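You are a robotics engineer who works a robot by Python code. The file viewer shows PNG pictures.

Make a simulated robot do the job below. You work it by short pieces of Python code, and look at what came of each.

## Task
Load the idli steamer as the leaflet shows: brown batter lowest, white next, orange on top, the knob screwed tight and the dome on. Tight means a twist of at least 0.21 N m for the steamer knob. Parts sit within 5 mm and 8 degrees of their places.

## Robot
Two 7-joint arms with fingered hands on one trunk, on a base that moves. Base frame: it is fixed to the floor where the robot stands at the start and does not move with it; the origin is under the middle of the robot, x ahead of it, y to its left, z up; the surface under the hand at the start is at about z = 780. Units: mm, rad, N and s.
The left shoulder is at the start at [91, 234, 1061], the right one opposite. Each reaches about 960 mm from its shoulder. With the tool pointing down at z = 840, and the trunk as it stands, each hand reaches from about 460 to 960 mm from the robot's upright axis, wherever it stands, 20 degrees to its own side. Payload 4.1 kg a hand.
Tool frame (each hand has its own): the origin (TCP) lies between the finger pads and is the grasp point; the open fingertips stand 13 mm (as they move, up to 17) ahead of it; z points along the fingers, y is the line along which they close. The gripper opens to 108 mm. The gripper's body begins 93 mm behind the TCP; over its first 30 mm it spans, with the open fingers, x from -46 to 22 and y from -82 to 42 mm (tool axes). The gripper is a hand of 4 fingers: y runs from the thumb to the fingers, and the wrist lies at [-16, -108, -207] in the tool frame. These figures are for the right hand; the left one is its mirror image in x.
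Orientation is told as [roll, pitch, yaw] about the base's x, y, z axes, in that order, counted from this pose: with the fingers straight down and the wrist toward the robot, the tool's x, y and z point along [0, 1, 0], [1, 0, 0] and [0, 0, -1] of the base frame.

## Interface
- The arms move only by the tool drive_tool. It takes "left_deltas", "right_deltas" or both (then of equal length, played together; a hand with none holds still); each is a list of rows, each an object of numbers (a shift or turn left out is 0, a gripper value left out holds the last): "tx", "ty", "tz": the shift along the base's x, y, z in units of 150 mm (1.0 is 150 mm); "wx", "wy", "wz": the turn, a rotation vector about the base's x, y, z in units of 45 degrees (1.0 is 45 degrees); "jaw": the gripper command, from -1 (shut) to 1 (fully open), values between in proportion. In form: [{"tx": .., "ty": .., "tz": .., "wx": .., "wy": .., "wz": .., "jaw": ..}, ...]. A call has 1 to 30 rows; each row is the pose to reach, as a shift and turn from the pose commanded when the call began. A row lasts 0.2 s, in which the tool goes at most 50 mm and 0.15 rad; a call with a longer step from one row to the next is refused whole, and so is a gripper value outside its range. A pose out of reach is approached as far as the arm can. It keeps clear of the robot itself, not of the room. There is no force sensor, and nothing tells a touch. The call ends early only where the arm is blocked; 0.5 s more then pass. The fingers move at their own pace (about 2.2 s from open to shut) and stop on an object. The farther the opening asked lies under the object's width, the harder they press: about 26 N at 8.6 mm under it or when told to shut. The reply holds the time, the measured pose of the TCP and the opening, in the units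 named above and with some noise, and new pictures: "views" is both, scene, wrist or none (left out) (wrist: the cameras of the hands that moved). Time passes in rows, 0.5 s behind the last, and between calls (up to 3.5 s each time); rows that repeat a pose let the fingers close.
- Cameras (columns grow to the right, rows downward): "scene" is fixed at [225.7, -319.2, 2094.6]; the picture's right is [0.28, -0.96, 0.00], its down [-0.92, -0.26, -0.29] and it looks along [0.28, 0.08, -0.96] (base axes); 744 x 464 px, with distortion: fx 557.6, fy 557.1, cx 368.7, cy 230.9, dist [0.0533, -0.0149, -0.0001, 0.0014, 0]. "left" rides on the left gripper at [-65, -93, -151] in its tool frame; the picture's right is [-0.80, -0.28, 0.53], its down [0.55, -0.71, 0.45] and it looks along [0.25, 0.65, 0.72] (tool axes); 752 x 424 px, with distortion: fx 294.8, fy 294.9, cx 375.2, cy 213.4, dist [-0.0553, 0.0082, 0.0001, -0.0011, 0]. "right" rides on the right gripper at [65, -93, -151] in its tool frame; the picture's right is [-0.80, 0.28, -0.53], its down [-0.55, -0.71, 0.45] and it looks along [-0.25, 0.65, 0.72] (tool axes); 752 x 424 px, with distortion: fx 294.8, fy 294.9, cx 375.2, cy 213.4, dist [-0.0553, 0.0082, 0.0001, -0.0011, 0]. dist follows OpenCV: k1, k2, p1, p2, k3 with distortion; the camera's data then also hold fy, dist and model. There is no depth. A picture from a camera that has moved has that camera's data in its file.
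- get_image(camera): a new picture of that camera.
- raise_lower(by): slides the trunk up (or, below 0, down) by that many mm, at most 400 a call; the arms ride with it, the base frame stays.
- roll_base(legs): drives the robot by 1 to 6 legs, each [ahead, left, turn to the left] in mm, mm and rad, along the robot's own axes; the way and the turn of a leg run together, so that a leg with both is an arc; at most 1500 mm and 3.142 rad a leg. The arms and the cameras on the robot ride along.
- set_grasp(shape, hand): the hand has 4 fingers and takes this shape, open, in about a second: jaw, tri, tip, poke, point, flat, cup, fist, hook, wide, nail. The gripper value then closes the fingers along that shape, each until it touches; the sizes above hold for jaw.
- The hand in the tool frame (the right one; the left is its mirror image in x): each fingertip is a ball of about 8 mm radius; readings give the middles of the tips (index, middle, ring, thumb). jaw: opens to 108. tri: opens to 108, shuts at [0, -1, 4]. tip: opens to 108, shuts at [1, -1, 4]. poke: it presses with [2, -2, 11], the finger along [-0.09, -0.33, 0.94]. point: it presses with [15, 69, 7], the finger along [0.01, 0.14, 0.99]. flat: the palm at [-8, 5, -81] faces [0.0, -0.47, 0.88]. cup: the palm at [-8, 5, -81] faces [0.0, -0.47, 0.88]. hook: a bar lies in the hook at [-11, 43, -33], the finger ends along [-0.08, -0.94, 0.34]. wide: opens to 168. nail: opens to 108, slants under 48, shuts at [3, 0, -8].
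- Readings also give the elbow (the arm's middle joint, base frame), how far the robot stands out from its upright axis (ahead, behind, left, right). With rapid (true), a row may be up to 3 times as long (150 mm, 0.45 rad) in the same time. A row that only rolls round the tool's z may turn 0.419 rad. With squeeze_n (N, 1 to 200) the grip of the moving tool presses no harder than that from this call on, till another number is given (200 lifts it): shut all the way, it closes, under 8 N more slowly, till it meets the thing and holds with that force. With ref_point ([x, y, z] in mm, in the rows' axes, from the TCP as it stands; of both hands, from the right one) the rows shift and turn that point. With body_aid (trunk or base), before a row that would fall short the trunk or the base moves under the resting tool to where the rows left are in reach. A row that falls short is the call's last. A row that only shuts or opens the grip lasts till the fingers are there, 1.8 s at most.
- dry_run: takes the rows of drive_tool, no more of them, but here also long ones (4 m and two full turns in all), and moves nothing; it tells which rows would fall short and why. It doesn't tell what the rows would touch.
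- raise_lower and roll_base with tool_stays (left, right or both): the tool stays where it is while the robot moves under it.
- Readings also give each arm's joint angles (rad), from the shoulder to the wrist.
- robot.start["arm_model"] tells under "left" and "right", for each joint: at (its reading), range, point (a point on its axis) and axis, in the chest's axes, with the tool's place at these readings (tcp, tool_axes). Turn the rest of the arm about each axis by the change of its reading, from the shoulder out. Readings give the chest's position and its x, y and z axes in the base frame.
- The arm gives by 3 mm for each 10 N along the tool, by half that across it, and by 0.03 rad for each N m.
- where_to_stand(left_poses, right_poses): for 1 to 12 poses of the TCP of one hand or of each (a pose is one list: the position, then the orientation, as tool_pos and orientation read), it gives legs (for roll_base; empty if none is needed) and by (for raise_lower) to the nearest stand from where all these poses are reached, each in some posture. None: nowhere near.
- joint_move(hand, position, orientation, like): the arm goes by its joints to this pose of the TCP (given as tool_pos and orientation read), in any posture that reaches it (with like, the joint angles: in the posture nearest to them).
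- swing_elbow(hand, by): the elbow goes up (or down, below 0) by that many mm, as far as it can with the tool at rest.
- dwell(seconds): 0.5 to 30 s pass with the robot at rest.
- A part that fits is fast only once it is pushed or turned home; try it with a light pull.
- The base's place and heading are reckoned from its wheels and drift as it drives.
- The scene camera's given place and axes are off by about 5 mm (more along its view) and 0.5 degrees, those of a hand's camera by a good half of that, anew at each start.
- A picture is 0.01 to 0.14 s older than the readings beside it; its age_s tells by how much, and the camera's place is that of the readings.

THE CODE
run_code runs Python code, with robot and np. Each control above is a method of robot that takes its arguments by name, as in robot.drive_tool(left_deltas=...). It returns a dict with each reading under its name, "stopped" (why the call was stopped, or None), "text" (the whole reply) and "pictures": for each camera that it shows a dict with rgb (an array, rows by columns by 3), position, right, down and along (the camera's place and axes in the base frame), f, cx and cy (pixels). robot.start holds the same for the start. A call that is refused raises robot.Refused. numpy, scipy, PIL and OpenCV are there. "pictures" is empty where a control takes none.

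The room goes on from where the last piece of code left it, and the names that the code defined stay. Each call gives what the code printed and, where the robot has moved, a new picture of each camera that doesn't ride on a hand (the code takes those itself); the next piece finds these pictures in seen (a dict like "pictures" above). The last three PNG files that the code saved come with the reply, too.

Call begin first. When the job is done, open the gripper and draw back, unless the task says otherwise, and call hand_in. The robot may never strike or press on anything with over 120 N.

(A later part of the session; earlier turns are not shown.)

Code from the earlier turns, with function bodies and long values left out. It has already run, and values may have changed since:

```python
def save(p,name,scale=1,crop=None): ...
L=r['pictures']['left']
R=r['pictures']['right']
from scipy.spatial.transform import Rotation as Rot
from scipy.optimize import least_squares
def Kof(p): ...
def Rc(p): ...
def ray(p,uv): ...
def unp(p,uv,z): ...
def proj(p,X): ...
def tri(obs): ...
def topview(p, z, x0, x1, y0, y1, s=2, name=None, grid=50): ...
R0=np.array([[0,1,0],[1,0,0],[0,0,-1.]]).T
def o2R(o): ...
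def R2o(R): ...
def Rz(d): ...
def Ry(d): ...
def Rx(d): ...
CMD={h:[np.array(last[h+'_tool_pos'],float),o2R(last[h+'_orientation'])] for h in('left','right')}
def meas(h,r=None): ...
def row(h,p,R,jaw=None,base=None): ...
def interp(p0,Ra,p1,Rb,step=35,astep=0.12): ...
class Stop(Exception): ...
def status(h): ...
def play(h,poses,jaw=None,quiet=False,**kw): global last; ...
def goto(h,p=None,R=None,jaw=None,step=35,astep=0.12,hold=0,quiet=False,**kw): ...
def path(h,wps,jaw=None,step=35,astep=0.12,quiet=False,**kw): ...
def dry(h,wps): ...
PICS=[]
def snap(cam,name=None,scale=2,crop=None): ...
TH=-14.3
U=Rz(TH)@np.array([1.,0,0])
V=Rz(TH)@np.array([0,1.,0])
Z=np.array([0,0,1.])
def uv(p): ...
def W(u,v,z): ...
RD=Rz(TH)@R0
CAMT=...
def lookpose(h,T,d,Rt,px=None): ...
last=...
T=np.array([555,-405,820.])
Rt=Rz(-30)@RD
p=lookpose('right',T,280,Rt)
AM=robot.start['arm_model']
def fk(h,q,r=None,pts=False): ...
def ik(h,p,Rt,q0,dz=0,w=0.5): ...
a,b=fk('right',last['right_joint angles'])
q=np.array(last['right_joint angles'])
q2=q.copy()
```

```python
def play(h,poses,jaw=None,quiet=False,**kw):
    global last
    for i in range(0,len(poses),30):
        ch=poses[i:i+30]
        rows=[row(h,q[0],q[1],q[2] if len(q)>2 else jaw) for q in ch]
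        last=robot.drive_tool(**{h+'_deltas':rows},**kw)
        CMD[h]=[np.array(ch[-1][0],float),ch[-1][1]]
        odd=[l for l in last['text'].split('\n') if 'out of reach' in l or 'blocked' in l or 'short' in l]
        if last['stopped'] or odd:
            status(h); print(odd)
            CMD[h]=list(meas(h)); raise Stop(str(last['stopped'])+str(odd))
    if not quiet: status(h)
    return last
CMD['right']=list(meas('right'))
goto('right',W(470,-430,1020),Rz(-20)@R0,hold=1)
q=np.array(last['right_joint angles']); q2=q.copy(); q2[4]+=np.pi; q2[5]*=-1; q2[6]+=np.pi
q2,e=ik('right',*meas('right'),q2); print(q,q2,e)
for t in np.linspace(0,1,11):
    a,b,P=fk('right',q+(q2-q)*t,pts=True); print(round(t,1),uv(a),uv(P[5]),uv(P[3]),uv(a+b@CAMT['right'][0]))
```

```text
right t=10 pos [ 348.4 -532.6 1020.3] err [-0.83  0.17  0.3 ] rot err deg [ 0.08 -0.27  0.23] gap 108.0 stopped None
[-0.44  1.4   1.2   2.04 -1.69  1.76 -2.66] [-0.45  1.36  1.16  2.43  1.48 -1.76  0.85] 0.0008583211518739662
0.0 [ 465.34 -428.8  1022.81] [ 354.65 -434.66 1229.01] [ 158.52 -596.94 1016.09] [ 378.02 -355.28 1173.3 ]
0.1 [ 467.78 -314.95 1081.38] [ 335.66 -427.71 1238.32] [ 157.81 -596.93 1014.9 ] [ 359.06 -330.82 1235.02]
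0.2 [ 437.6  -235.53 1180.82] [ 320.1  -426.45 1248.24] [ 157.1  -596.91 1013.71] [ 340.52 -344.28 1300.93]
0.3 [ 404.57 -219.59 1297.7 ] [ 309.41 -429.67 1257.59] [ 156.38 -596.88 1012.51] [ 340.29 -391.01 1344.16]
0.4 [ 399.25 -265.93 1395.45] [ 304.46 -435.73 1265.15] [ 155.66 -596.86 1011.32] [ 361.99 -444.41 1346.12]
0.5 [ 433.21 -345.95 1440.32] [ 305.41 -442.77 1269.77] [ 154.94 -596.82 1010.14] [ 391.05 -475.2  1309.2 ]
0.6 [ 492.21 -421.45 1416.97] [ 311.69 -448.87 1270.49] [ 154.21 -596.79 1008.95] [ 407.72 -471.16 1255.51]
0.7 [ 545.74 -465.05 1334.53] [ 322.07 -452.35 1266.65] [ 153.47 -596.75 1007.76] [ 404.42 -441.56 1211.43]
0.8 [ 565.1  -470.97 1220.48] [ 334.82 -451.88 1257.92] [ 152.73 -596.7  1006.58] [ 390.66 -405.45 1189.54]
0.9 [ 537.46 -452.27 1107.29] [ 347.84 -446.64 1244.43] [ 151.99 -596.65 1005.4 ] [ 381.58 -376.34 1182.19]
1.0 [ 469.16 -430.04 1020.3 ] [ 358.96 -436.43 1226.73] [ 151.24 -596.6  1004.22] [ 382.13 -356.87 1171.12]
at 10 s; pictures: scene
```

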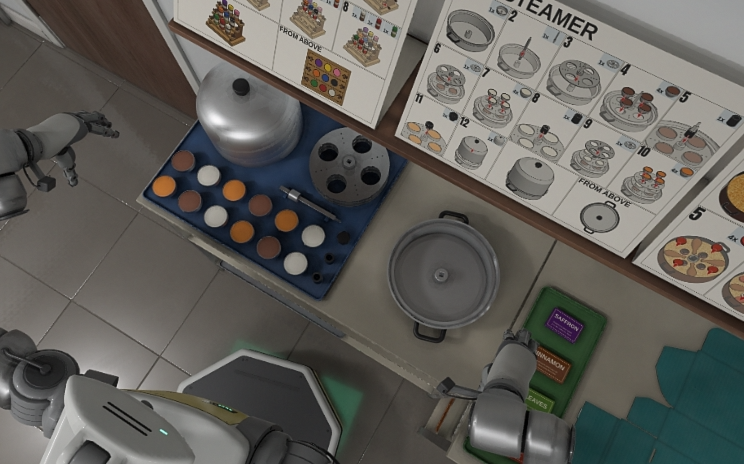

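```python
S1=seen['scene']
def jmove(h,p,Rt,like=None):
    global last
    kw={} if like is None else dict(like=[float(x) for x in like])
    last=robot.joint_move(hand=h,position=[float(x) for x in p],orientation=[float(x) for x in R2o(Rt)],**kw)
    CMD[h]=[np.array(p,float),Rt]; status(h); print(last[h+'_joint angles'])
try:
    jmove('right',CMD['right'][0],CMD['right'][1],q2); print(last['text'])
except robot.Refused as e: print('refused',e)
```

```text
right t=17 pos [ 349.6 -531.3 1020.4] err [0.37 1.47 0.4 ] rot err deg [ 0.12 -0.17  0.12] gap 108.0 stopped None
[-0.616, 1.388, 1.251, 2.438, 1.497, -1.672, 0.862]
clock: 17.2
left_tool_pos: [519.9, 331.4, 1059.0]
left_orientation: [-0.003, 0.001, -0.17]
left_finger_gap: 107.6
left_shape: jaw
left_fingertips: [[-9.1, 60.8, 4.3], [10.0, 61.9, 3.8], [28.3, 62.3, -0.3], [6.7, -60.4, 2.2]]
left_joint angles: [0.986, 1.58, -0.36, 2.314, 1.571, -1.475, 0.881]
left_elbow: [204.2, 596.5, 1121.3]
right_tool_pos: [349.6, -531.3, 1020.4]
right_orientation: [0.003, -0.002, -0.347]
right_finger_gap: 108.0
right_shape: jaw
right_fingertips: [[8.7, 61.2, 3.9], [-10.4, 62.3, 4.3], [-27.6, 61.9, 0.0], [-7.2, -60.7, 2.8]]
right_joint angles: [-0.616, 1.388, 1.251, 2.438, 1.497, -1.672, 0.862]
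right_elbow: [-23.1, -614.9, 1028.0]
trunk travel left (down, up): [-550.0, 390.0]
robot x, y, heading: [-1.1, 1.1, 0.002]
stands out: [604.0, 289.0, 666.0, 688.0]
chest position: [1.4, -0.5, 1044.0]
chest axes: [[1.0, 0.0, -0.0018], [0.0, 1.0, 0.0004], [0.0018, -0.0004, 1.0]]
at 17 s; pictures: scene
```

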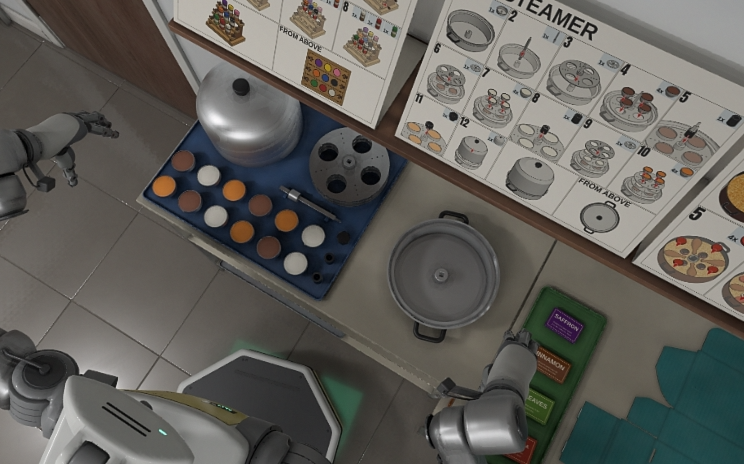

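```python
T=np.array([670,-100,815.])
views=[]
for yaw,d,px in((0,290,(200,200)),(40,290,(200,220)),(-30,290,(220,200))):
    Rt=Rz(yaw)@RD
    p=lookpose('right',T,d,Rt,px); print(uv(p)); views.append((p,Rt))
print(dry('right',views))
goto('right',views[0][0]+[0,0,60],views[0][1],quiet=True)
for (p,Rt),n in zip(views,'abc'):
    goto('right',p,Rt,hold=2); q=snap('right',n+'.png'); print(q['idx'],last['right_joint angles'])
```

```text
[638.58 -58.5  916.87]
[731.73 -36.71 924.62]
[578.35  -9.   915.06]
right hand would fall short: row 1, 2, 3 (row 1: joint 1, 2 at its end (1 is at the shoulder); short by 5.0 mm and 0.0 rad; another posture of the arm reaches the last pose; with body_aid the robot looks for a place from which the rows are in reach)
right fingertips at the last pose, as now bent (base frame): [[608.0, -188.0, 911.0], [596.0, -202.0, 911.0], [583.0, -215.0, 915.0], [510.0, -114.0, 913.0]]
right t=22 pos [ 604.  -214.2  929.1] err [-0.35  0.22 12.23] rot err deg [ 0.15 -0.1   0.09] gap 108.0 stopped None
['right hand out of reach, approached as far as the arm can: row 2 (row 2: joint 1, 2 at its end (1 is at the shoulder); short by 11.0 mm and 0.0 rad)']
Traceback (most recent call last):
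  File "code9", line 10, in <module>
    goto('right',p,Rt,hold=2); q=snap('right',n+'.png'); print(q['idx'],last['right_joint angles'])
    ~~~~^^^^^^^^^^^^^^^^^^^^^
  File "code3", line 46, in goto
    return play(h,poses,jaw,quiet,**kw)
  File "code7", line 12, in play
    CMD[h]=list(meas(h)); raise Stop(str(last['stopped'])+str(odd))
                          ^^^^^^^^^^^^^^^^^^^^^^^^^^^^^^^^^^^^^^^^^
Stop: None['right hand out of reach, approached as far as the arm can: row 2 (row 2: joint 1, 2 at its end (1 is at the shoulder); short by 11.0 mm and 0.0 rad)']
at 22 s; pictures: scene
```

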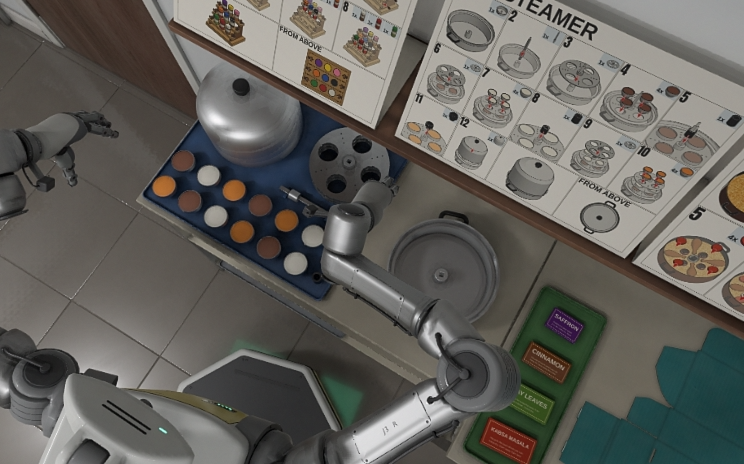

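```python
print(last['right_joint angles'],last['right_elbow'])
q=snap('right','a.png'); print(q['idx'])
p,Rt=meas('right')
for q0 in ([0.9,0.9,-0.4,2,1.2,-1.7,1.0],[1.4,0.9,-0.8,2,1.1,-1.8,1.2],[0.3,0.9,0.3,2,1.2,-1.7,1.0],[1.8,1.2,-1,2,1.2,-1.7,1.0]):
    s,e=ik('right',p,Rt,np.array(q0)); print(s,e,fk('right',s,pts=True)[2][3])
```

```text
[-1.138, 2.559, 1.196, 2.168, 1.169, -1.124, 1.756] [296.7, -470.9, 1234.6]
2
[ 0.97  0.87 -0.61  2.24  0.83 -1.99  1.36] 0.001284097703879862 [ 375.77 -466.63  951.22]
[ 1.1   1.04 -0.82  2.26  0.95 -1.82  1.5 ] 0.0009229795185250791 [ 364.78 -497.69 1015.97]
[ 0.97  0.87 -0.61  2.24  0.83 -2.    1.36] 0.0034201242664589717 [ 375.99 -465.76  949.87]
[ 1.33  1.18 -1.13  2.28  1.04 -1.6   1.62] 0.0015043993471801553 [ 350.63 -512.51 1093.87]
at 22 s; pictures: a.png
```

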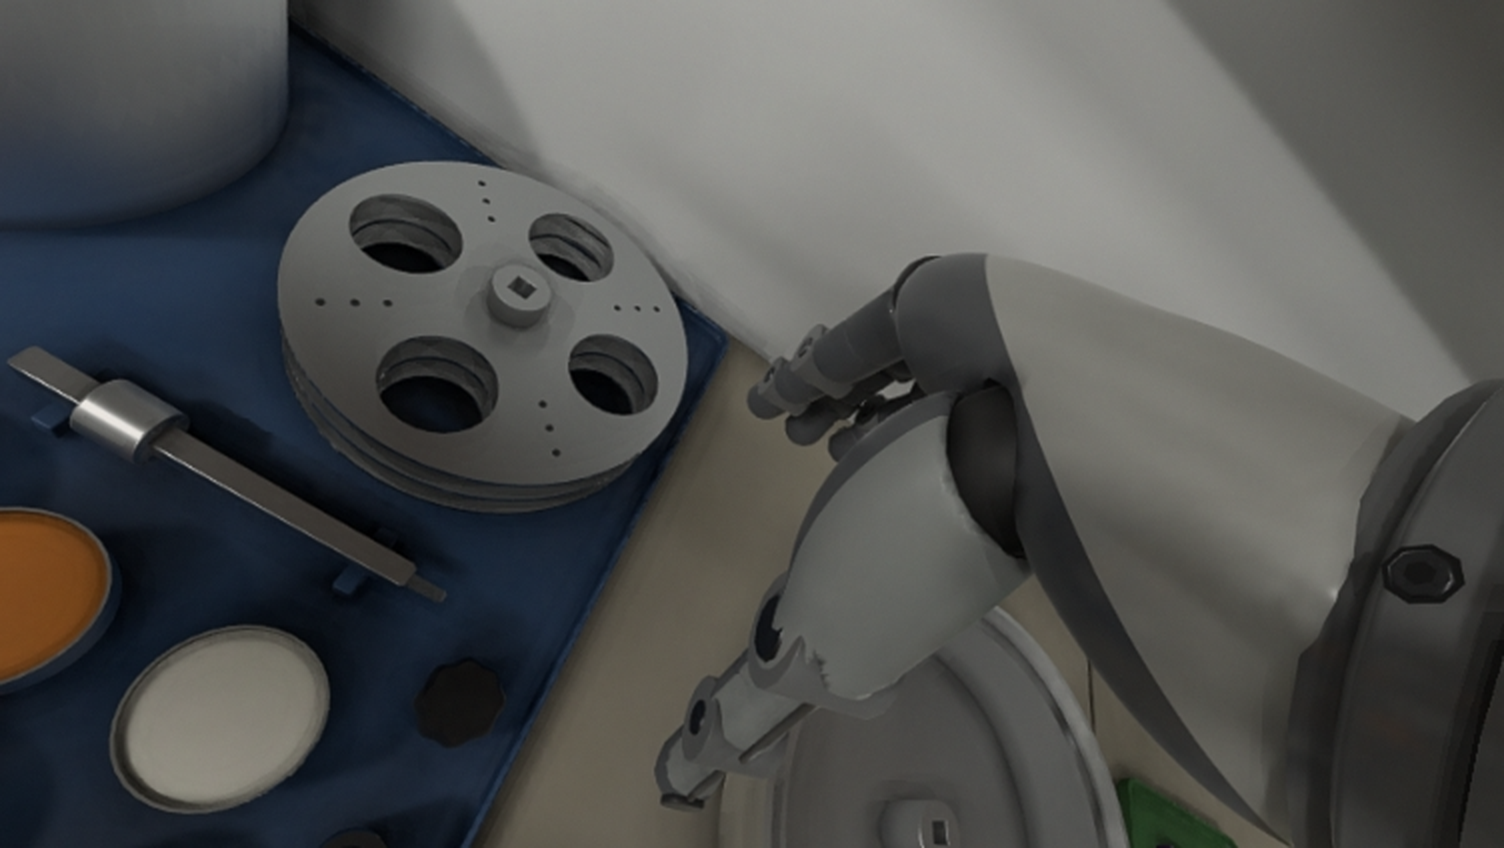

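```python
goto('right',W(480,-200,1000),RD,hold=1); print(last['right_joint angles'],last['right_elbow'])
last=robot.raise_lower(by=180,tool_stays='both'); status('right'); status('left'); print(last['text'])
for h in CMD: CMD[h]=list(meas(h))
p,Rt=meas('right')
for q0 in ([0.9,0.9,-0.4,2,1.2,-1.7,1.0],[1.4,0.9,-0.8,2,1.1,-1.8,1.2],[0.3,0.9,0.3,2,1.2,-1.7,1.0]):
    s,e=ik('right',p,Rt,np.array(q0)); print(s,e,fk('right',s,pts=True)[2][3])
```

```text
right t=24 pos [ 481.6 -281.9  975.1] err [ 65.87  30.46 -24.9 ] rot err deg [0.21 0.36 0.03] gap 108.0 stopped None
['right hand out of reach, approached as far as the arm can: row 5 (row 5: joint 1, 4 at its end (1 is at the shoulder); short by 12.0 mm and 0.0 rad)']
Traceback (most recent call last):
  File "code11", line 2, in <module>
    goto('right',W(480,-200,1000),RD,hold=1); print(last['right_joint angles'],last['right_elbow'])
    ~~~~^^^^^^^^^^^^^^^^^^^^^^^^^^^^^^^^^^^^
  File "code3", line 46, in goto
    return play(h,poses,jaw,quiet,**kw)
  File "code7", line 12, in play
    CMD[h]=list(meas(h)); raise Stop(str(last['stopped'])+str(odd))
                          ^^^^^^^^^^^^^^^^^^^^^^^^^^^^^^^^^^^^^^^^^
Stop: None['right hand out of reach, approached as far as the arm can: row 5 (row 5: joint 1, 4 at its end (1 is at the shoulder); short by 12.0 mm and 0.0 rad)']
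at 24 s; pictures: scene
```

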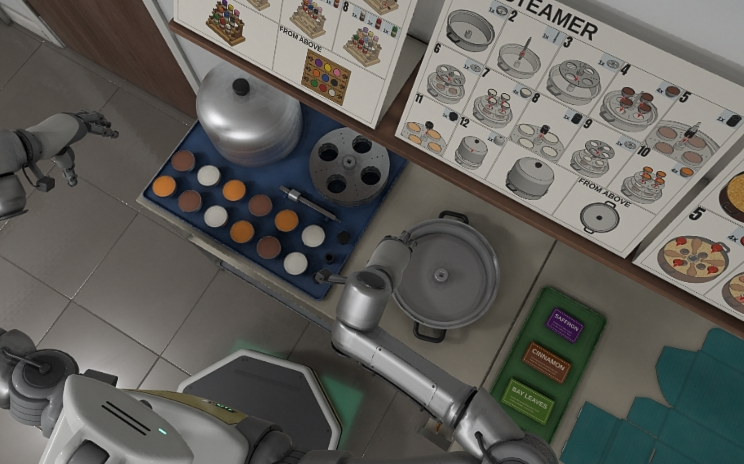

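```python
print(last['right_joint angles'],last['right_elbow'])
def Ru(d): return Rot.from_rotvec(U*np.radians(d)).as_matrix()
def Rv(d): return Rot.from_rotvec(V*np.radians(d)).as_matrix()
tasks={'right':[(W(480,60,810),RD),(W(480,60,950),RD),(W(480,450,810),Rz(30)@RD),(W(560,450,900),Rz(30)@RD),(W(753,66,840),RD),(W(638,-255,860),RD),(W(638,-255,1000),RD),(W(578,-255,1000),RD),(W(638,-255,980),Rz(60)@RD),(W(638,-255,980),Rz(-60)@RD),(W(638,-255,1170),Rv(-30)@RD),(W(738,335,965),Rz(20)@Rv(-30)@RD)],
 'left':[(W(620,120,800),RD),(W(638,-255,930),Ru(-90)@RD),(W(638,-255,930),Rz(90)@Ru(-90)@RD),(W(638,-255,900),Rz(-40)@RD),(W(738,335,965),Rv(-30)@RD),(W(638,-255,1170),Rz(-40)@Rv(-30)@RD)]}
def evalstand(du,dv,hd,dz):
    out={}
    for h in tasks:
        sg=1 if h=='left' else -1
        sh=W(du,dv,0)+Rz(hd)@np.array([91,234*sg,1061+dz])
        out[h]=[int(np.linalg.norm(p+Rt@np.array([16*sg,-108,-207])-sh)) for p,Rt in tasks[h]]
    return out
for st in [(0,0,0,0),(0,0,0,200),(-80,0,0,200),(-80,0,TH,200),(-80,50,TH,200),(-50,50,TH,250),(-50,0,TH,250)]:
    print(st,evalstand(*st))
P=fk('right',last['right_joint angles'],pts=True)[2]; print(np.linalg.norm(P[5]-P[1]))
for j4 in (0.05,0.5,1,1.5,2,2.5):
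    q=np.array(last['right_joint angles']); q[3]=j4; q[4]=1.4; P=fk('right',q,pts=True)[2]; print(j4,np.linalg.norm(P[5]-P[1]))
```

```text
[-1.131, 2.175, 1.391, 2.515, 1.278, -1.316, 1.649] [183.0, -558.6, 1215.2]
(0, 0, 0, 0) {'right': [338, 349, 638, 673, 560, 389, 416, 361, 493, 443, 382, 616], 'left': [497, 599, 746, 683, 521, 637]}
(0, 0, 0, 200) {'right': [415, 351, 682, 689, 599, 435, 393, 335, 482, 431, 304, 638], 'left': [556, 677, 809, 699, 547, 593]}
(-80, 0, 0, 200) {'right': [463, 407, 715, 731, 667, 507, 471, 413, 558, 510, 382, 693], 'left': [626, 738, 852, 762, 623, 658]}
(-80, 0, -14.3, 200) {'right': [516, 467, 765, 786, 726, 555, 523, 463, 604, 567, 432, 751], 'left': [570, 685, 808, 705, 568, 600]}
(-80, 50, -14.3, 200) {'right': [491, 439, 726, 747, 708, 560, 529, 470, 616, 564, 440, 720], 'left': [580, 707, 845, 735, 560, 630]}
(-50, 50, -14.3, 250) {'right': [497, 430, 729, 741, 699, 553, 507, 449, 596, 543, 409, 712], 'left': [579, 712, 853, 725, 550, 607]}
(-50, 0, -14.3, 250) {'right': [522, 458, 768, 780, 717, 547, 501, 442, 583, 547, 401, 743], 'left': [569, 690, 816, 694, 558, 575]}
346.7416551011242
0.05 718.9729947630401
0.5 726.2903090301611
1 691.671501936021
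1.5 614.2270000330915
2 498.85342458750466
2.5 352.97452369504606
at 24 s; pictures: none, as the robot has not moved
```

```python
last=robot.roll_base(legs=[[-50,20,0]]); print(last['stopped'],last['robot x, y, heading'])
for h in CMD: CMD[h]=list(meas(h))
last=robot.raise_lower(by=150,tool_stays='both'); status('right'); status('left'); print(last['text'])
for h in CMD: CMD[h]=list(meas(h))
p,Rt=meas('right')
for q0 in ([0.9,0.9,-0.4,2,1.2,-1.7,1.0],[1.4,0.9,-0.8,2,1.1,-1.8,1.2],[0.3,0.9,0.3,2,1.2,-1.7,1.0]):
    s,e=ik('right',p,Rt,np.array(q0)); print(s,e,fk('right',s,pts=True)[2][3])
```

```text
None [-50.6, 18.9, 0.005]
right t=26 pos [ 430.7 -262.4  974.9] err [0.5 0.4 0.5] rot err deg [-0.03 -0.11  0.11] gap 108.0 stopped None
left t=26 pos [ 468.8  349.5 1058.2] err [-0.3 -1.1 -1. ] rot err deg [-0.02 -0.11 -0.  ] gap 107.6 stopped None
clock: 26.1
left_tool_pos: [468.8, 349.5, 1058.2]
left_orientation: [-0.003, 0.001, -0.17]
left_finger_gap: 107.6
left_shape: jaw
left_fingertips: [[-9.1, 60.8, 4.3], [10.0, 61.9, 3.8], [28.3, 62.3, -0.3], [6.7, -60.4, 2.2]]
left_joint angles: [0.974, 1.585, -0.358, 2.323, 1.566, -1.464, 0.885]
left_elbow: [152.3, 616.6, 1126.4]
right_tool_pos: [430.7, -262.4, 974.9]
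right_orientation: [0.002, 0.007, -0.249]
right_finger_gap: 108.0
right_shape: jaw
right_fingertips: [[8.7, 61.2, 3.9], [-10.4, 62.3, 4.3], [-27.6, 61.9, 0.0], [-7.2, -60.7, 2.8]]
right_joint angles: [-1.162, 2.18, 1.407, 2.515, 1.26, -1.316, 1.655]
right_elbow: [135.2, -540.3, 1217.3]
right hand out of reach, approached as far as the arm can: row 1
trunk travel left (down, up): [-556.0, 384.0]
robot x, y, heading: [-50.5, 18.9, 0.005]
stands out: [604.0, 289.0, 667.0, 635.0]
chest position: [-49.9, 19.7, 1047.3]
chest axes: [[1.0, -0.0005, -0.0026], [0.0005, 1.0, -0.0002], [0.0026, 0.0002, 1.0]]
[ 0.9   1.2  -0.35  2.5   1.29 -2.    1.47] 21.09535980546201 [ 245.14 -534.31 1018.45]
[ 0.9   1.2  -0.35  2.5   1.29 -2.    1.47] 21.095359841898418 [ 245.14 -534.31 1018.46]
[ 0.9   1.2  -0.35  2.5   1.29 -2.    1.47] 21.09536011362581 [ 245.14 -534.31 1018.45]
at 26 s; pictures: scene
```

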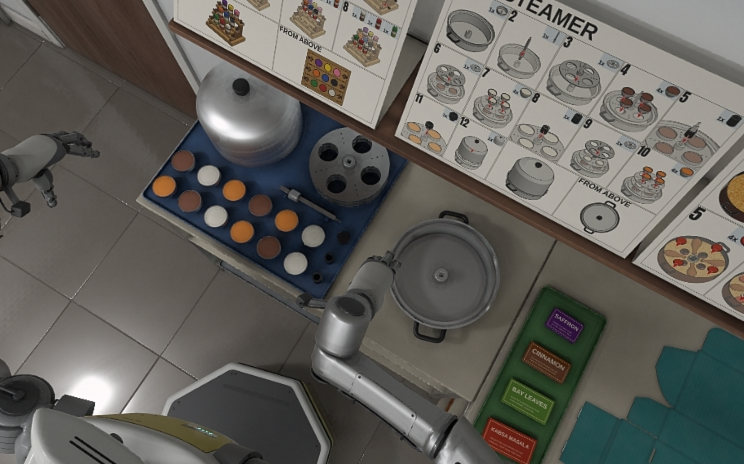

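```python
last=robot.raise_lower(by=145); print(last['chest position'])
for h in CMD: CMD[h]=list(meas(h))
p=W(520,-200,1030); Rt=RD
for q0 in ([0.9,0.9,-0.4,2,1.2,-1.7,1.0],[1.4,0.9,-0.8,2,1.1,-1.8,1.2],[0.3,0.9,0.3,2,1.2,-1.7,1.0]):
    s,e=ik('right',p,Rt,np.array(q0)); print(s,e,fk('right',s,pts=True)[2][3])
s,e=ik('right',p,Rt,np.array([1.1,1.0,-0.7,2,1.2,-1.5,1.2]))
q=np.array(last['right_joint angles'])
for t in np.linspace(0,1,11):
    a,b,P=fk('right',q+(s-q)*t,pts=True); print(round(t,1),uv(a),uv(P[5]),uv(P[3]))
```

```text
[-48.5, 20.4, 1193.9]
[ 0.44  0.95 -0.15  2.5   0.78 -2.    1.1 ] 1.3527070206773348 [ 186.67 -514.54 1013.09]
[ 0.44  0.95 -0.15  2.5   0.78 -2.    1.1 ] 1.3527095214240759 [ 186.67 -514.54 1013.09]
[ 0.44  0.95 -0.15  2.5   0.78 -2.    1.1 ] 1.3527071730987508 [ 186.67 -514.54 1013.08]
0.0 [ 477.5  -147.34 1121.07] [ 370.48 -164.17 1328.6 ] [ 261.56 -488.29 1363.34]
0.1 [ 493.28 -213.32 1143.65] [ 368.46 -205.7  1341.56] [ 222.92 -516.54 1357.51]
0.2 [ 497.94 -273.49 1157.14] [ 364.13 -246.54 1347.32] [ 189.24 -541.99 1336.95]
0.3 [ 495.73 -323.42 1158.17] [ 359.62 -283.56 1344.41] [ 163.94 -562.74 1303.51]
0.4 [ 491.38 -359.05 1146.46] [ 357.32 -313.42 1332.87] [ 149.72 -576.89 1260.06]
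0.5 [ 488.93 -377.18 1124.54] [ 359.25 -332.88 1314.33] [ 148.27 -582.65 1210.33]
0.6 [ 490.76 -376.01 1096.97] [ 366.37 -339.2  1291.84] [ 160.1  -578.57 1158.56]
0.7 [ 497.17 -355.39 1069.23] [ 378.19 -330.57 1269.3 ] [ 184.47 -563.62 1109.14]
0.8 [ 506.5  -316.91 1046.51] [ 392.54 -306.41 1250.72] [ 219.39 -537.38 1066.23]
0.9 [ 515.69 -263.71 1032.73] [ 405.85 -267.59 1239.41] [ 261.83 -500.05 1033.35]
1.0 [ 521.09 -200.09 1029.9 ] [ 413.65 -216.49 1237.24] [ 307.98 -452.49 1013.09]
at 28 s; pictures: scene
```

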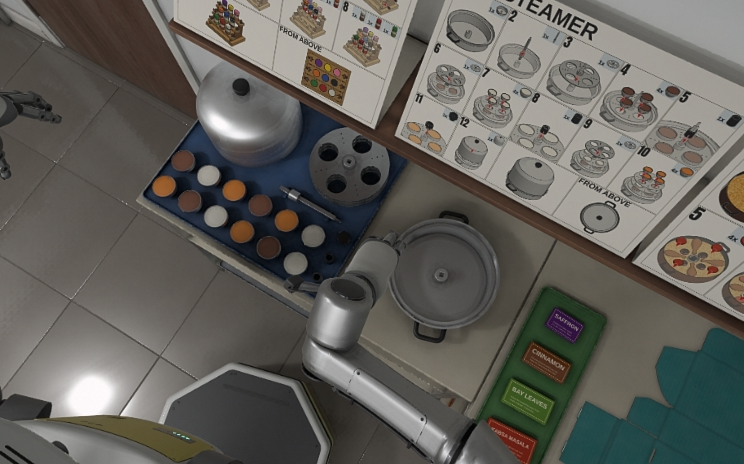

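```python
p=W(580,-150,980); Rt=RD
s,e=ik('right',p,Rt,np.array([1.1,1.2,-0.8,2,1.2,-1.4,1.4])); print(s,e,fk('right',s,pts=True)[2][3])
for t in np.linspace(0,1,6):
    a,b,P=fk('right',q+(s-q)*t,pts=True); print(round(t,1),uv(a),uv(P[5]),uv(P[3]))
try:
    jmove('right',p,Rt,s); print(last['right_elbow'])
except robot.Refused as e: print('refused',e)
```

```text
[ 0.85  1.32 -0.94  2.34  0.77 -1.45  1.49] 0.0013663475196767614 [ 214.14 -553.13 1166.89]
0.0 [ 477.5  -147.34 1121.07] [ 370.48 -164.17 1328.6 ] [ 261.56 -488.29 1363.34]
0.2 [ 511.84 -250.61 1135.94] [ 384.25 -235.6  1331.63] [ 205.48 -528.16 1352.47]
0.4 [ 528.03 -317.64 1114.57] [ 398.37 -294.71 1308.13] [ 179.88 -559.28 1299.72]
0.6 [ 546.24 -318.7  1062.22] [ 423.45 -308.61 1261.27] [ 199.95 -566.89 1230.63]
0.8 [ 568.09 -251.93 1009.71] [ 455.14 -261.06 1214.55] [ 261.94 -541.54 1177.53]
1.0 [ 580. -150.  980.] [ 471.77 -166.25 1186.94] [ 344.13 -483.1  1166.89]
right t=33 pos [ 524.9 -289.4  980.7] err [-0.08 -0.79  0.7 ] rot err deg [-0.24  0.   -0.08] gap 108.0 stopped None
[0.808, 1.297, -0.897, 2.353, 0.756, -1.487, 1.478]
[212.4, -552.7, 1159.9]
at 33 s; pictures: scene
```

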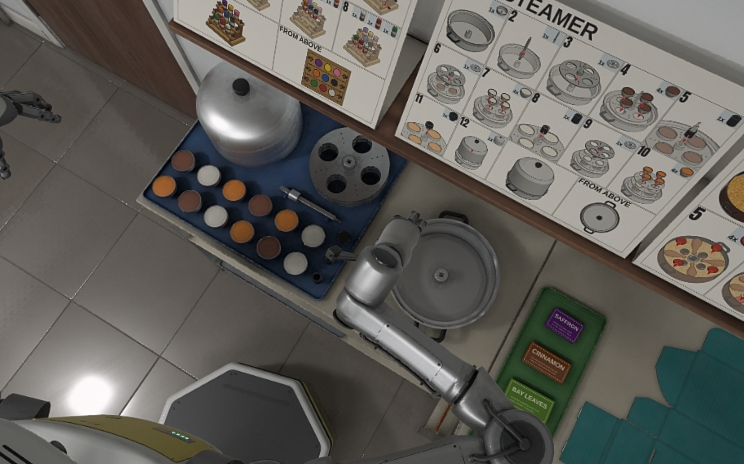

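```python
def shelfgap(h,p,Rt):
    sg=1 if h=='left' else -1
    g=1e9
    for c,r in (([16*sg,-108,-207],68),([16*sg,-75,-163],52),([10*sg,-40,-120],48),([10*sg,10,-75],45),([0,55,-20],25),(CAMT[h][0],25)):
        a=uv(p+Rt@np.array(c,float))
        du=max(0,680-a[0]); dz=max(0,1190-a[2])
        g=min(g,np.hypot(du,dz)-r)
    return g
_play=play
def play(h,poses,jaw=None,quiet=False,**kw):
    g=min(shelfgap(h,q[0],q[1]) for q in poses)
    if g<10: raise Stop('shelf gap %.0f'%g)
    return _play(h,poses,jaw,quiet,**kw)
T=np.array([690,-100,815.])
views=[]
for yaw,pit,d,px in((0,0,270,(200,200)),(45,-15,280,(250,230)),(-30,0,280,(250,170))):
    Rt=Rz(yaw)@Rv(pit)@RD
    p=lookpose('right',T,d,Rt,px); print(uv(p),shelfgap('right',p,Rt)); views.append((p,Rt))
print(dry('right',views))
```

```text
[666.82 -49.28 899.44] 79.20345851195401
[708.96 -23.69 901.91] 68.2839295987778
[579.25  14.34 888.6 ] 155.22270120928496
every row is in reach
right fingertips at the last pose, as now bent (base frame): [[615.0, -165.0, 885.0], [602.0, -180.0, 885.0], [590.0, -193.0, 889.0], [516.0, -92.0, 887.0]]
at 33 s; pictures: scene
```

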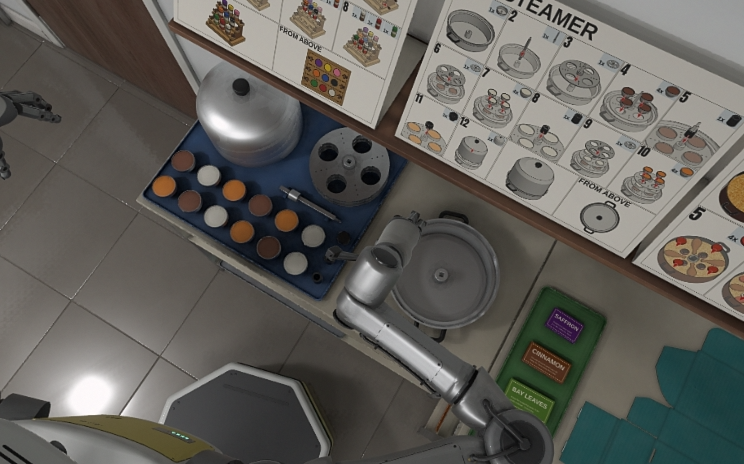

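```python
goto('right',views[0][0]+[0,0,50],views[0][1],quiet=True)
for (p,Rt),n in zip(views,'abc'):
    goto('right',p,Rt,hold=3); q=snap('right',n+'.png'); print(q['idx'],last['right_joint angles'])
```

```text
right t=37 pos [ 634.6 -213.7  899.9] err [ 0.62 -1.25  0.46] rot err deg [-0.24  0.   -0.08] gap 108.0 stopped None
3 [0.913, 0.923, -1.056, 1.934, 0.592, -1.442, 1.426]
right t=39 pos [ 681.6 -197.5  902.1] err [0.45 0.57 0.19] rot err deg [ 0.16 -0.05  0.04] gap 108.0 stopped None
4 [0.902, 1.052, -1.127, 1.791, 0.738, -0.578, 0.703]
right t=42 pos [ 565.1 -128.3  889.8] err [0.25 0.88 1.2 ] rot err deg [-0.33  0.08  0.01] gap 108.0 stopped None
5 [0.96, 0.658, -1.136, 2.007, 0.579, -2.014, 2.056]
at 42 s; pictures: scene, a.png, b.png, c.png
```

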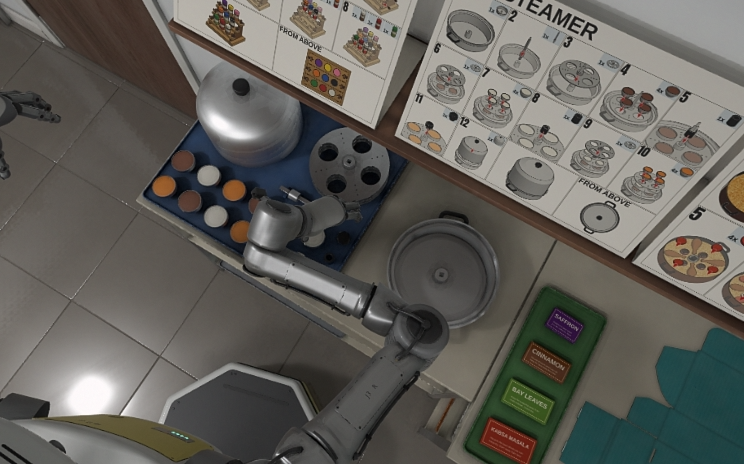

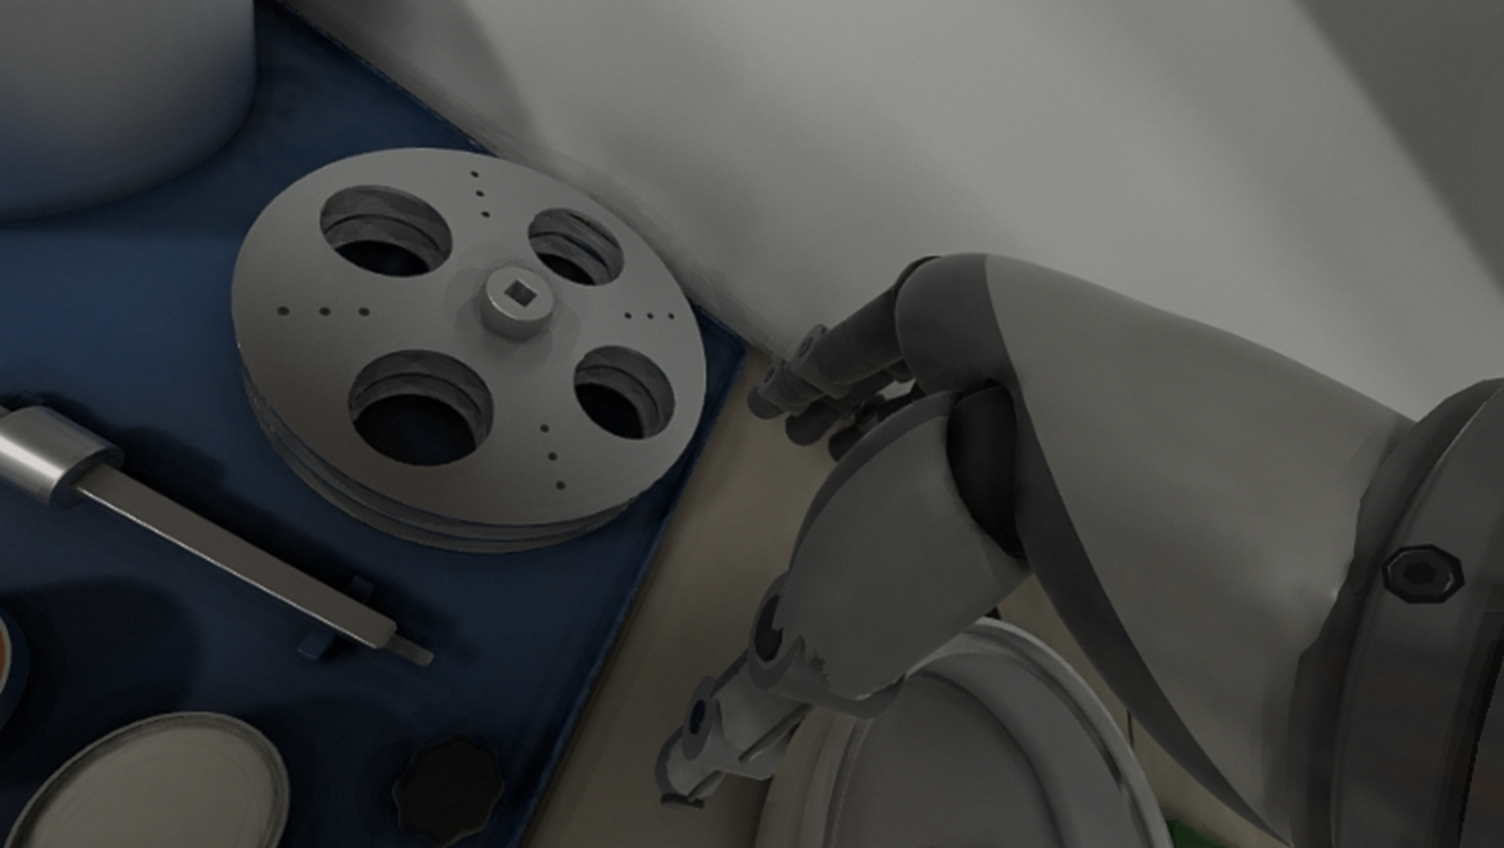

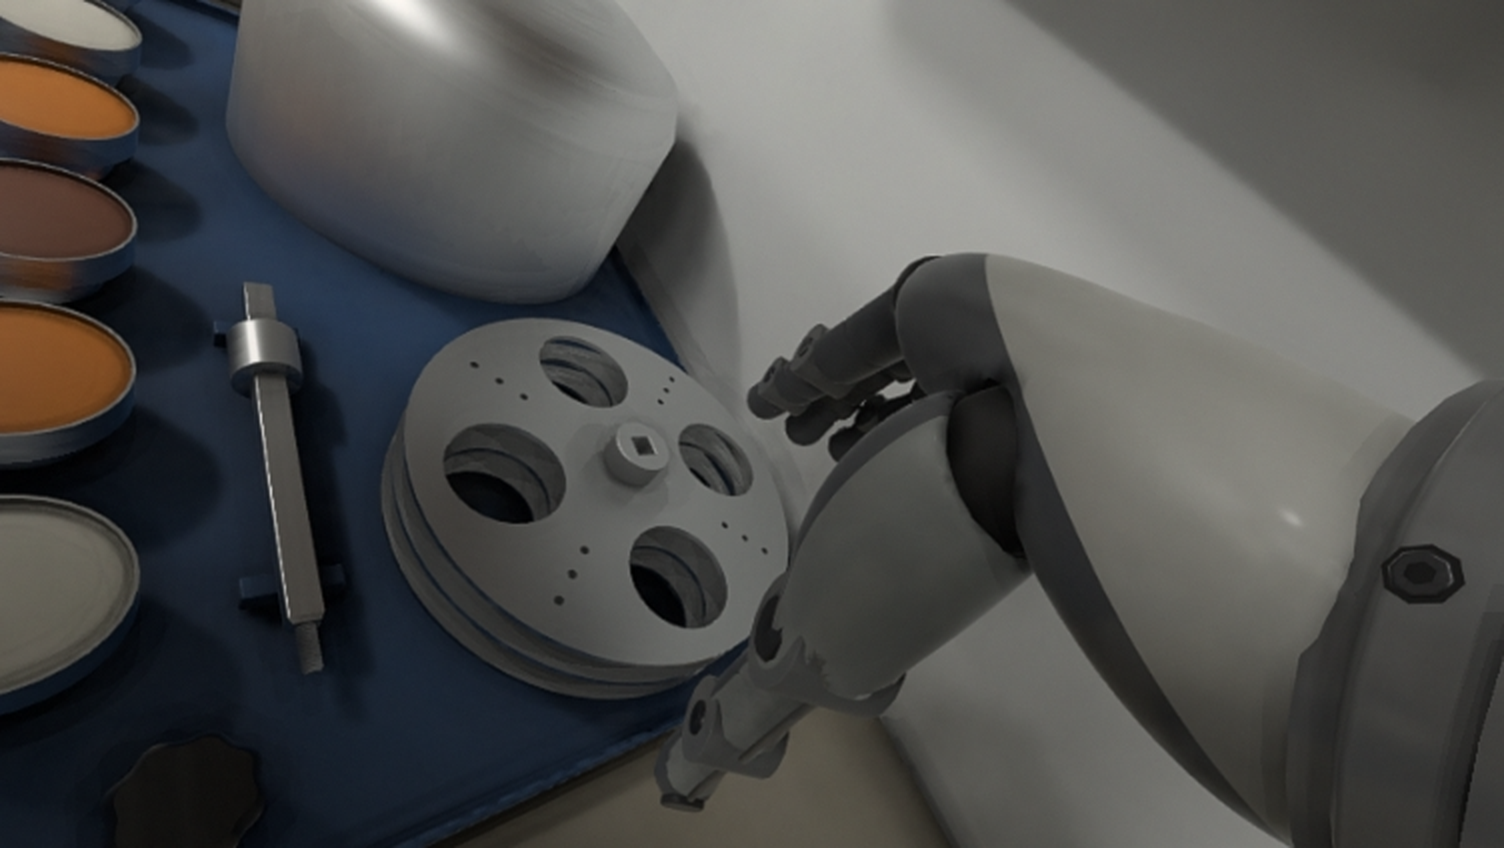

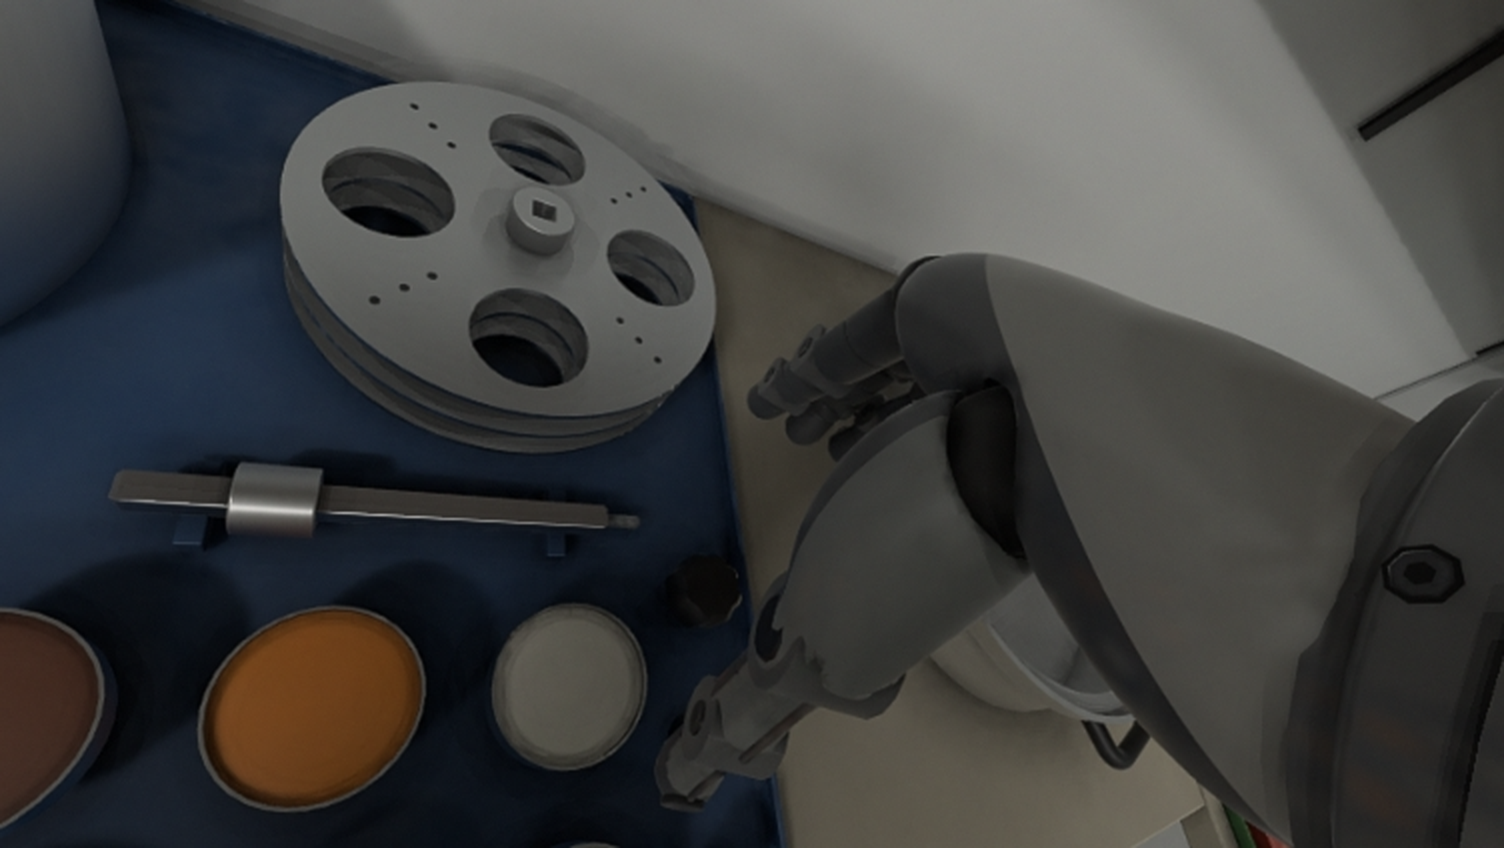

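```python
print(last['right_elbow'])
def blob(p,uv0,r=4):
    g=p['rgb'].astype(float).mean(2); u,v=uv0
    for it in range(3):
        x0,y0=int(round(u)),int(round(v))
        if x0<r+1 or y0<r+1 or x0>g.shape[1]-r-2 or y0>g.shape[0]-r-2: return None
        w=g[y0-r:y0+r+1,x0-r:x0+r+1]
        bg=np.median(np.r_[w[0],w[-1],w[:,0],w[:,-1]])
        d=bg-w; m=d.max()
        if m<0.15*bg: return None
        d=np.clip(d-0.25*m,0,None)
        yy,xx=np.mgrid[-r:r+1,-r:r+1]
        u=x0+(d*xx).sum()/d.sum(); v=y0+(d*yy).sum()/d.sum()
    return np.array([u,v])
def px2(l,s=2): return [((a+0.5)/s-0.5,(b+0.5)/s-0.5) for a,b in l]
# order: near-left, near-right, far-right, far-left ; inner to outer
D={3:px2([(364,312),(325,311),(283,311),(544,428),(553,456),(561,485),(627,315),(650,316),(671,316),(485,214),(480,193),(474,174)]),
4:px2([(523,397),(499,381),(474,364),(585,550),(572,574),(559,600),(724,524),(745,538),(765,551),(660,402),(666,390),(672,379)]),
5:px2([(432,275),(404,287),(374,300),(620,320),(639,340),(658,359),(614,201),(629,195),(643,189),(452,145),(433,125),(414,106)])}
OBS={i:[blob(PICS[i],x,3) for x in D[i]] for i in D}
DOT=[]
for k in range(12):
    X,e=tri([(PICS[i],OBS[i][k]) for i in OBS]); DOT.append(X); print(uv(X),e)
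DOT=np.array(DOT); print(uv(DOT.mean(0)),np.linalg.norm(DOT-DOT.mean(0),axis=1))
```

```text
[349.1, -376.8, 1047.1]
[710.75 105.21 823.69] [[1.5, 0.2], [0.7, -1.2], [-0.6, 1.7]]
[701.45 114.67 823.74] [[1.6, 0.2], [0.8, -1.2], [-0.5, 1.8]]
[692.07 124.07 823.93] [[1.6, 0.3], [0.9, -1.2], [-0.5, 1.9]]
[710.29  21.65 823.23] [[1.3, 0.1], [0.9, -1.5], [-0.6, 1.6]]
[700.83  12.35 823.2 ] [[1.3, 0.0], [1.0, -1.5], [-0.5, 1.7]]
[691.38   3.06 823.06] [[1.3, -0.0], [1.1, -1.6], [-0.5, 1.7]]
[794.66  20.86 822.74] [[1.0, 0.1], [0.5, -1.0], [-0.6, 1.2]]
[804.01  11.38 822.71] [[1.0, 0.2], [0.5, -1.0], [-0.6, 1.2]]
[813.23   1.85 822.76] [[1.0, 0.2], [0.5, -1.1], [-0.6, 1.2]]
[794.71 104.53 823.36] [[1.1, 0.2], [0.4, -0.9], [-0.6, 1.4]]
[803.94 113.85 823.49] [[1.2, 0.4], [0.4, -0.9], [-0.6, 1.2]]
[813.2  122.94 823.58] [[1.1, 0.3], [0.3, -0.9], [-0.6, 1.2]]
[752.54  63.04 823.29] [59.37 72.65 85.92 59.14 72.41 85.66 59.61 72.92 86.18 59.16 72.28 85.25]
at 42 s; pictures: none, as the robot has not moved
```

```python
T=DOT.mean(0)
def handpts(h,p,Rt):
    sg=1 if h=='right' else -1
    c=np.array([[9,61,4],[-28,62,0],[-7,-61,2],[-16,-108,-207],[-16,-75,-163],[-10,0,-80],[65,-93,-151]],float)*[sg,1,1]
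    return np.array([uv(p+Rt@x) for x in c])
views=[]
for yaw,pit,rol,d,px in((10,15,0,290,(270,130)),(10,0,-25,300,(200,280)),(20,-20,20,330,(150,200)),(70,0,0,270,(230,200)),(30,-35,0,330,(220,300))):
    Rt=Rz(yaw)@Rv(pit)@Ru(rol)@RD
    p=lookpose('right',T,d,Rt,px); hp=handpts('right',p,Rt); print(uv(p),shelfgap('right',p,Rt),hp[:,2].min(),hp[:,0].max(),hp[:,1].max()); views.append((p,Rt))
print(dry('right',views))
```

```text
[686.72 -65.46 904.11] 2.7181455332775926 884.4620396378651 750.5559764342256 -10.263479193760341
[767.91  41.37 985.47] -35.2576514551155 978.0413086892416 833.371569833615 146.08390996873078
[ 772.32 -146.1   882.25] 102.56360963737146 857.3669637755245 839.1442500480877 -117.18728400123447
[838.58  -9.35 904.9 ] 10.098330295003962 900.901669704996 886.097897784374 51.04482288753247
[709.57 -39.54 967.34] 108.69029150917282 930.7120993999268 767.5564373887084 -5.615438547909964
right hand would fall short: row 4 (row 4: the arm is stretched; short by 7.0 mm and 0.035 rad; another posture of the arm reaches the last pose; with body_aid the robot looks for a place from which the rows are in reach)
right fingertips at the last pose, as now bent (base frame): [[726.0, -191.0, 999.0], [732.0, -209.0, 1000.0], [734.0, -227.0, 1003.0], [633.0, -233.0, 931.0]]
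at 42 s; pictures: scene
```

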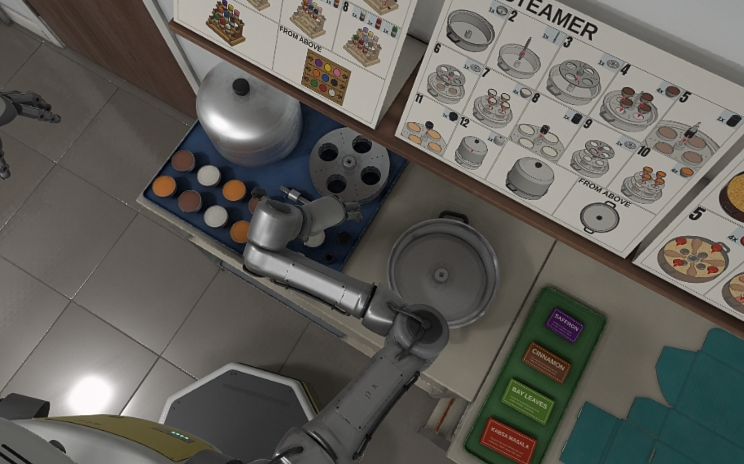

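```python
views=[]
for yaw,pit,rol,d,px in((10,12,0,330,(290,110)),(0,-20,-20,300,(200,280)),(20,-20,15,370,(250,150)),(60,-10,0,300,(330,180)),(30,-35,0,330,(220,300))):
    Rt=Rz(yaw)@Rv(pit)@Ru(rol)@RD
    p=lookpose('right',T,d,Rt,px); hp=handpts('right',p,Rt); print(uv(p),shelfgap('right',p,Rt),hp[:,2].min(),hp[:,0].max(),hp[:,1].max()); views.append((p,Rt))
print(dry('right',views))
```

```text
[638.9  -75.76 917.74] 42.61445868739803 901.1447795523793 703.481127542806 -22.09214278346149
[708.68  24.99 977.03] 79.14372613948649 956.6527699056052 768.3440891317591 137.71511896989276
[ 659.11 -145.35  864.78] 168.52664805490363 840.4005031150243 725.4376790152835 -116.41916892604263
[731.93 -63.58 873.45] 63.55502336304309 860.8912524520077 786.7038928464607 -6.452246277695951
[709.57 -39.54 967.34] 108.69029150917282 930.7120993999268 767.5564373887084 -5.615438547909964
every row is in reach
right fingertips at the last pose, as now bent (base frame): [[726.0, -191.0, 999.0], [732.0, -209.0, 1000.0], [734.0, -227.0, 1003.0], [633.0, -233.0, 931.0]]
at 42 s; pictures: scene
```

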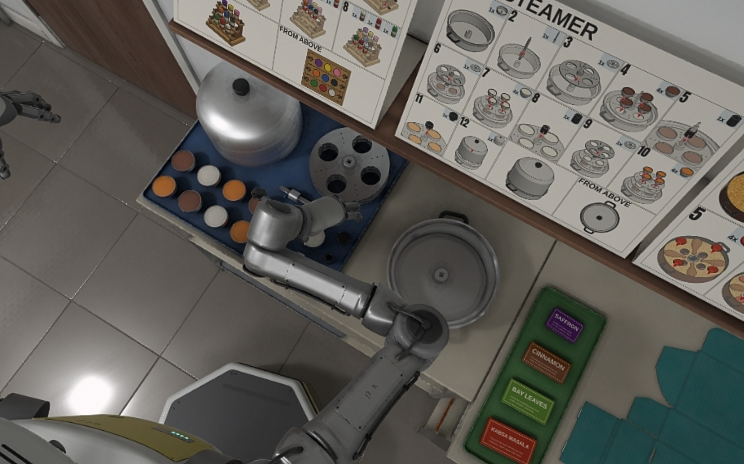

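```python
views[2]=(views[2][0]+[0,0,65],views[2][1]); views[3]=(views[3][0]+[0,0,30],views[3][1])
for (p,Rt),n in zip(views,'abcde'):
    goto('right',p,Rt,hold=3); q=snap('right'); print(q['idx'],last['right_joint angles'],last['right_elbow'])
    OBS[q['idx']]=[blob(q,proj(q,X),3) for X in DOT]
    print(sum(o is not None for o in OBS[q['idx']]))
def corr(p,c):
    # c: rotvec (camera axes), translation (camera axes)
    q=dict(p); M=Rc(p); M2=Rot.from_rotvec(c[:3]).as_matrix()@M
    q['right'],q['down'],q['along']=M2; q['position']=np.array(p['position'])+M.T@c[3:6]
    return q
def calib(OBS,fixdots=None):
    def f(x):
        X=x[6:].reshape(-1,3) if fixdots is None else fixdots; r=[]
        for i in OBS:
            uvp=proj(corr(PICS[i],x[:6]),X)
            for k,o in enumerate(OBS[i]):
                if o is not None: r+=list(uvp[k]-o)
        return np.r_[r,x[:3]*20,x[3:6]*0.05]
    s=least_squares(f,np.r_[np.zeros(6),DOT.ravel()],loss='soft_l1',f_scale=0.5,x_scale=np.r_[[.003]*3,[1]*39])
    return s
s=calib(OBS); print(np.degrees(s.x[:3]),s.x[3:6],np.sqrt(np.mean(s.fun**2)))
X=s.x[6:].reshape(-1,3); print(np.array([uv(x) for x in X]))
for i in OBS:
    e=np.array([proj(corr(PICS[i],s.x[:6]),X[k])-o for k,o in enumerate(OBS[i]) if o is not None]); print(i,e.mean(0),e.std(0))
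```

```text
right t=44 pos [ 601.8 -231.2  918.8] err [1.41 0.02 1.06] rot err deg [ 0.16 -0.15  0.14] gap 108.0 stopped None
6 [0.981, 1.045, -1.044, 1.962, 0.948, -1.374, 1.192] [296.2, -487.4, 1133.1]
12
right t=47 pos [ 693.1 -150.2  976.1] err [ 0.2   0.63 -0.93] rot err deg [-0.12  0.15 -0.08] gap 108.0 stopped None
7 [1.213, 0.679, -1.333, 1.745, 0.337, -1.761, 1.47] [386.6, -359.6, 1128.1]
12
right t=49 pos [ 601.9 -303.6  930.8] err [-0.89  0.04  1.02] rot err deg [-0.05  0.11  0.07] gap 108.0 stopped None
8 [0.623, 1.384, -1.044, 2.0, 0.239, -0.435, 1.518] [165.2, -573.0, 1152.0]
12
right t=51 pos [ 694.4 -242.2  903.8] err [0.86 0.19 0.35] rot err deg [-0.14 -0.1  -0.01] gap 108.0 stopped None
9 [1.639, 1.045, -2.292, 1.552, 0.843, 0.211, 0.942] [338.6, -443.7, 1292.4]
12
right t=53 pos [ 677.9 -214.   968.4] err [ 0.08 -0.42  1.06] rot err deg [-0.15 -0.17  0.15] gap 108.0 stopped None
10 [0.653, 1.037, -0.909, 1.906, -0.028, -0.653, 1.295] [230.0, -513.3, 1060.7]
12
[ 0.34  0.04 -0.04] [-0.1   0.97  6.01] 0.4099475265007407
[[710.94 101.86 821.56]
 [701.88 111.22 821.52]
 [692.83 120.64 821.48]
 [709.66  19.64 821.78]
 [700.29  10.57 821.82]
 [690.96   1.5  821.74]
 [791.78  18.53 821.58]
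 [800.84   9.18 821.59]
 [809.91  -0.15 821.57]
 [793.07 100.74 821.29]
 [802.3  109.82 821.61]
 [811.64 118.81 821.24]]
3 [ 0.54 -0.07] [0.18 0.07]
4 [-0.95  0.08] [0.24 0.16]
5 [-0.14 -0.36] [0.11 0.09]
6 [-0.02  0.3 ] [0.04 0.08]
7 [-0.24  0.31] [0.17 0.12]
8 [-0.03  0.33] [0.2  0.25]
9 [ 0.3  -0.22] [0.49 0.35]
10 [ 0.26 -0.32] [0.22 0.21]
at 53 s; pictures: scene
```

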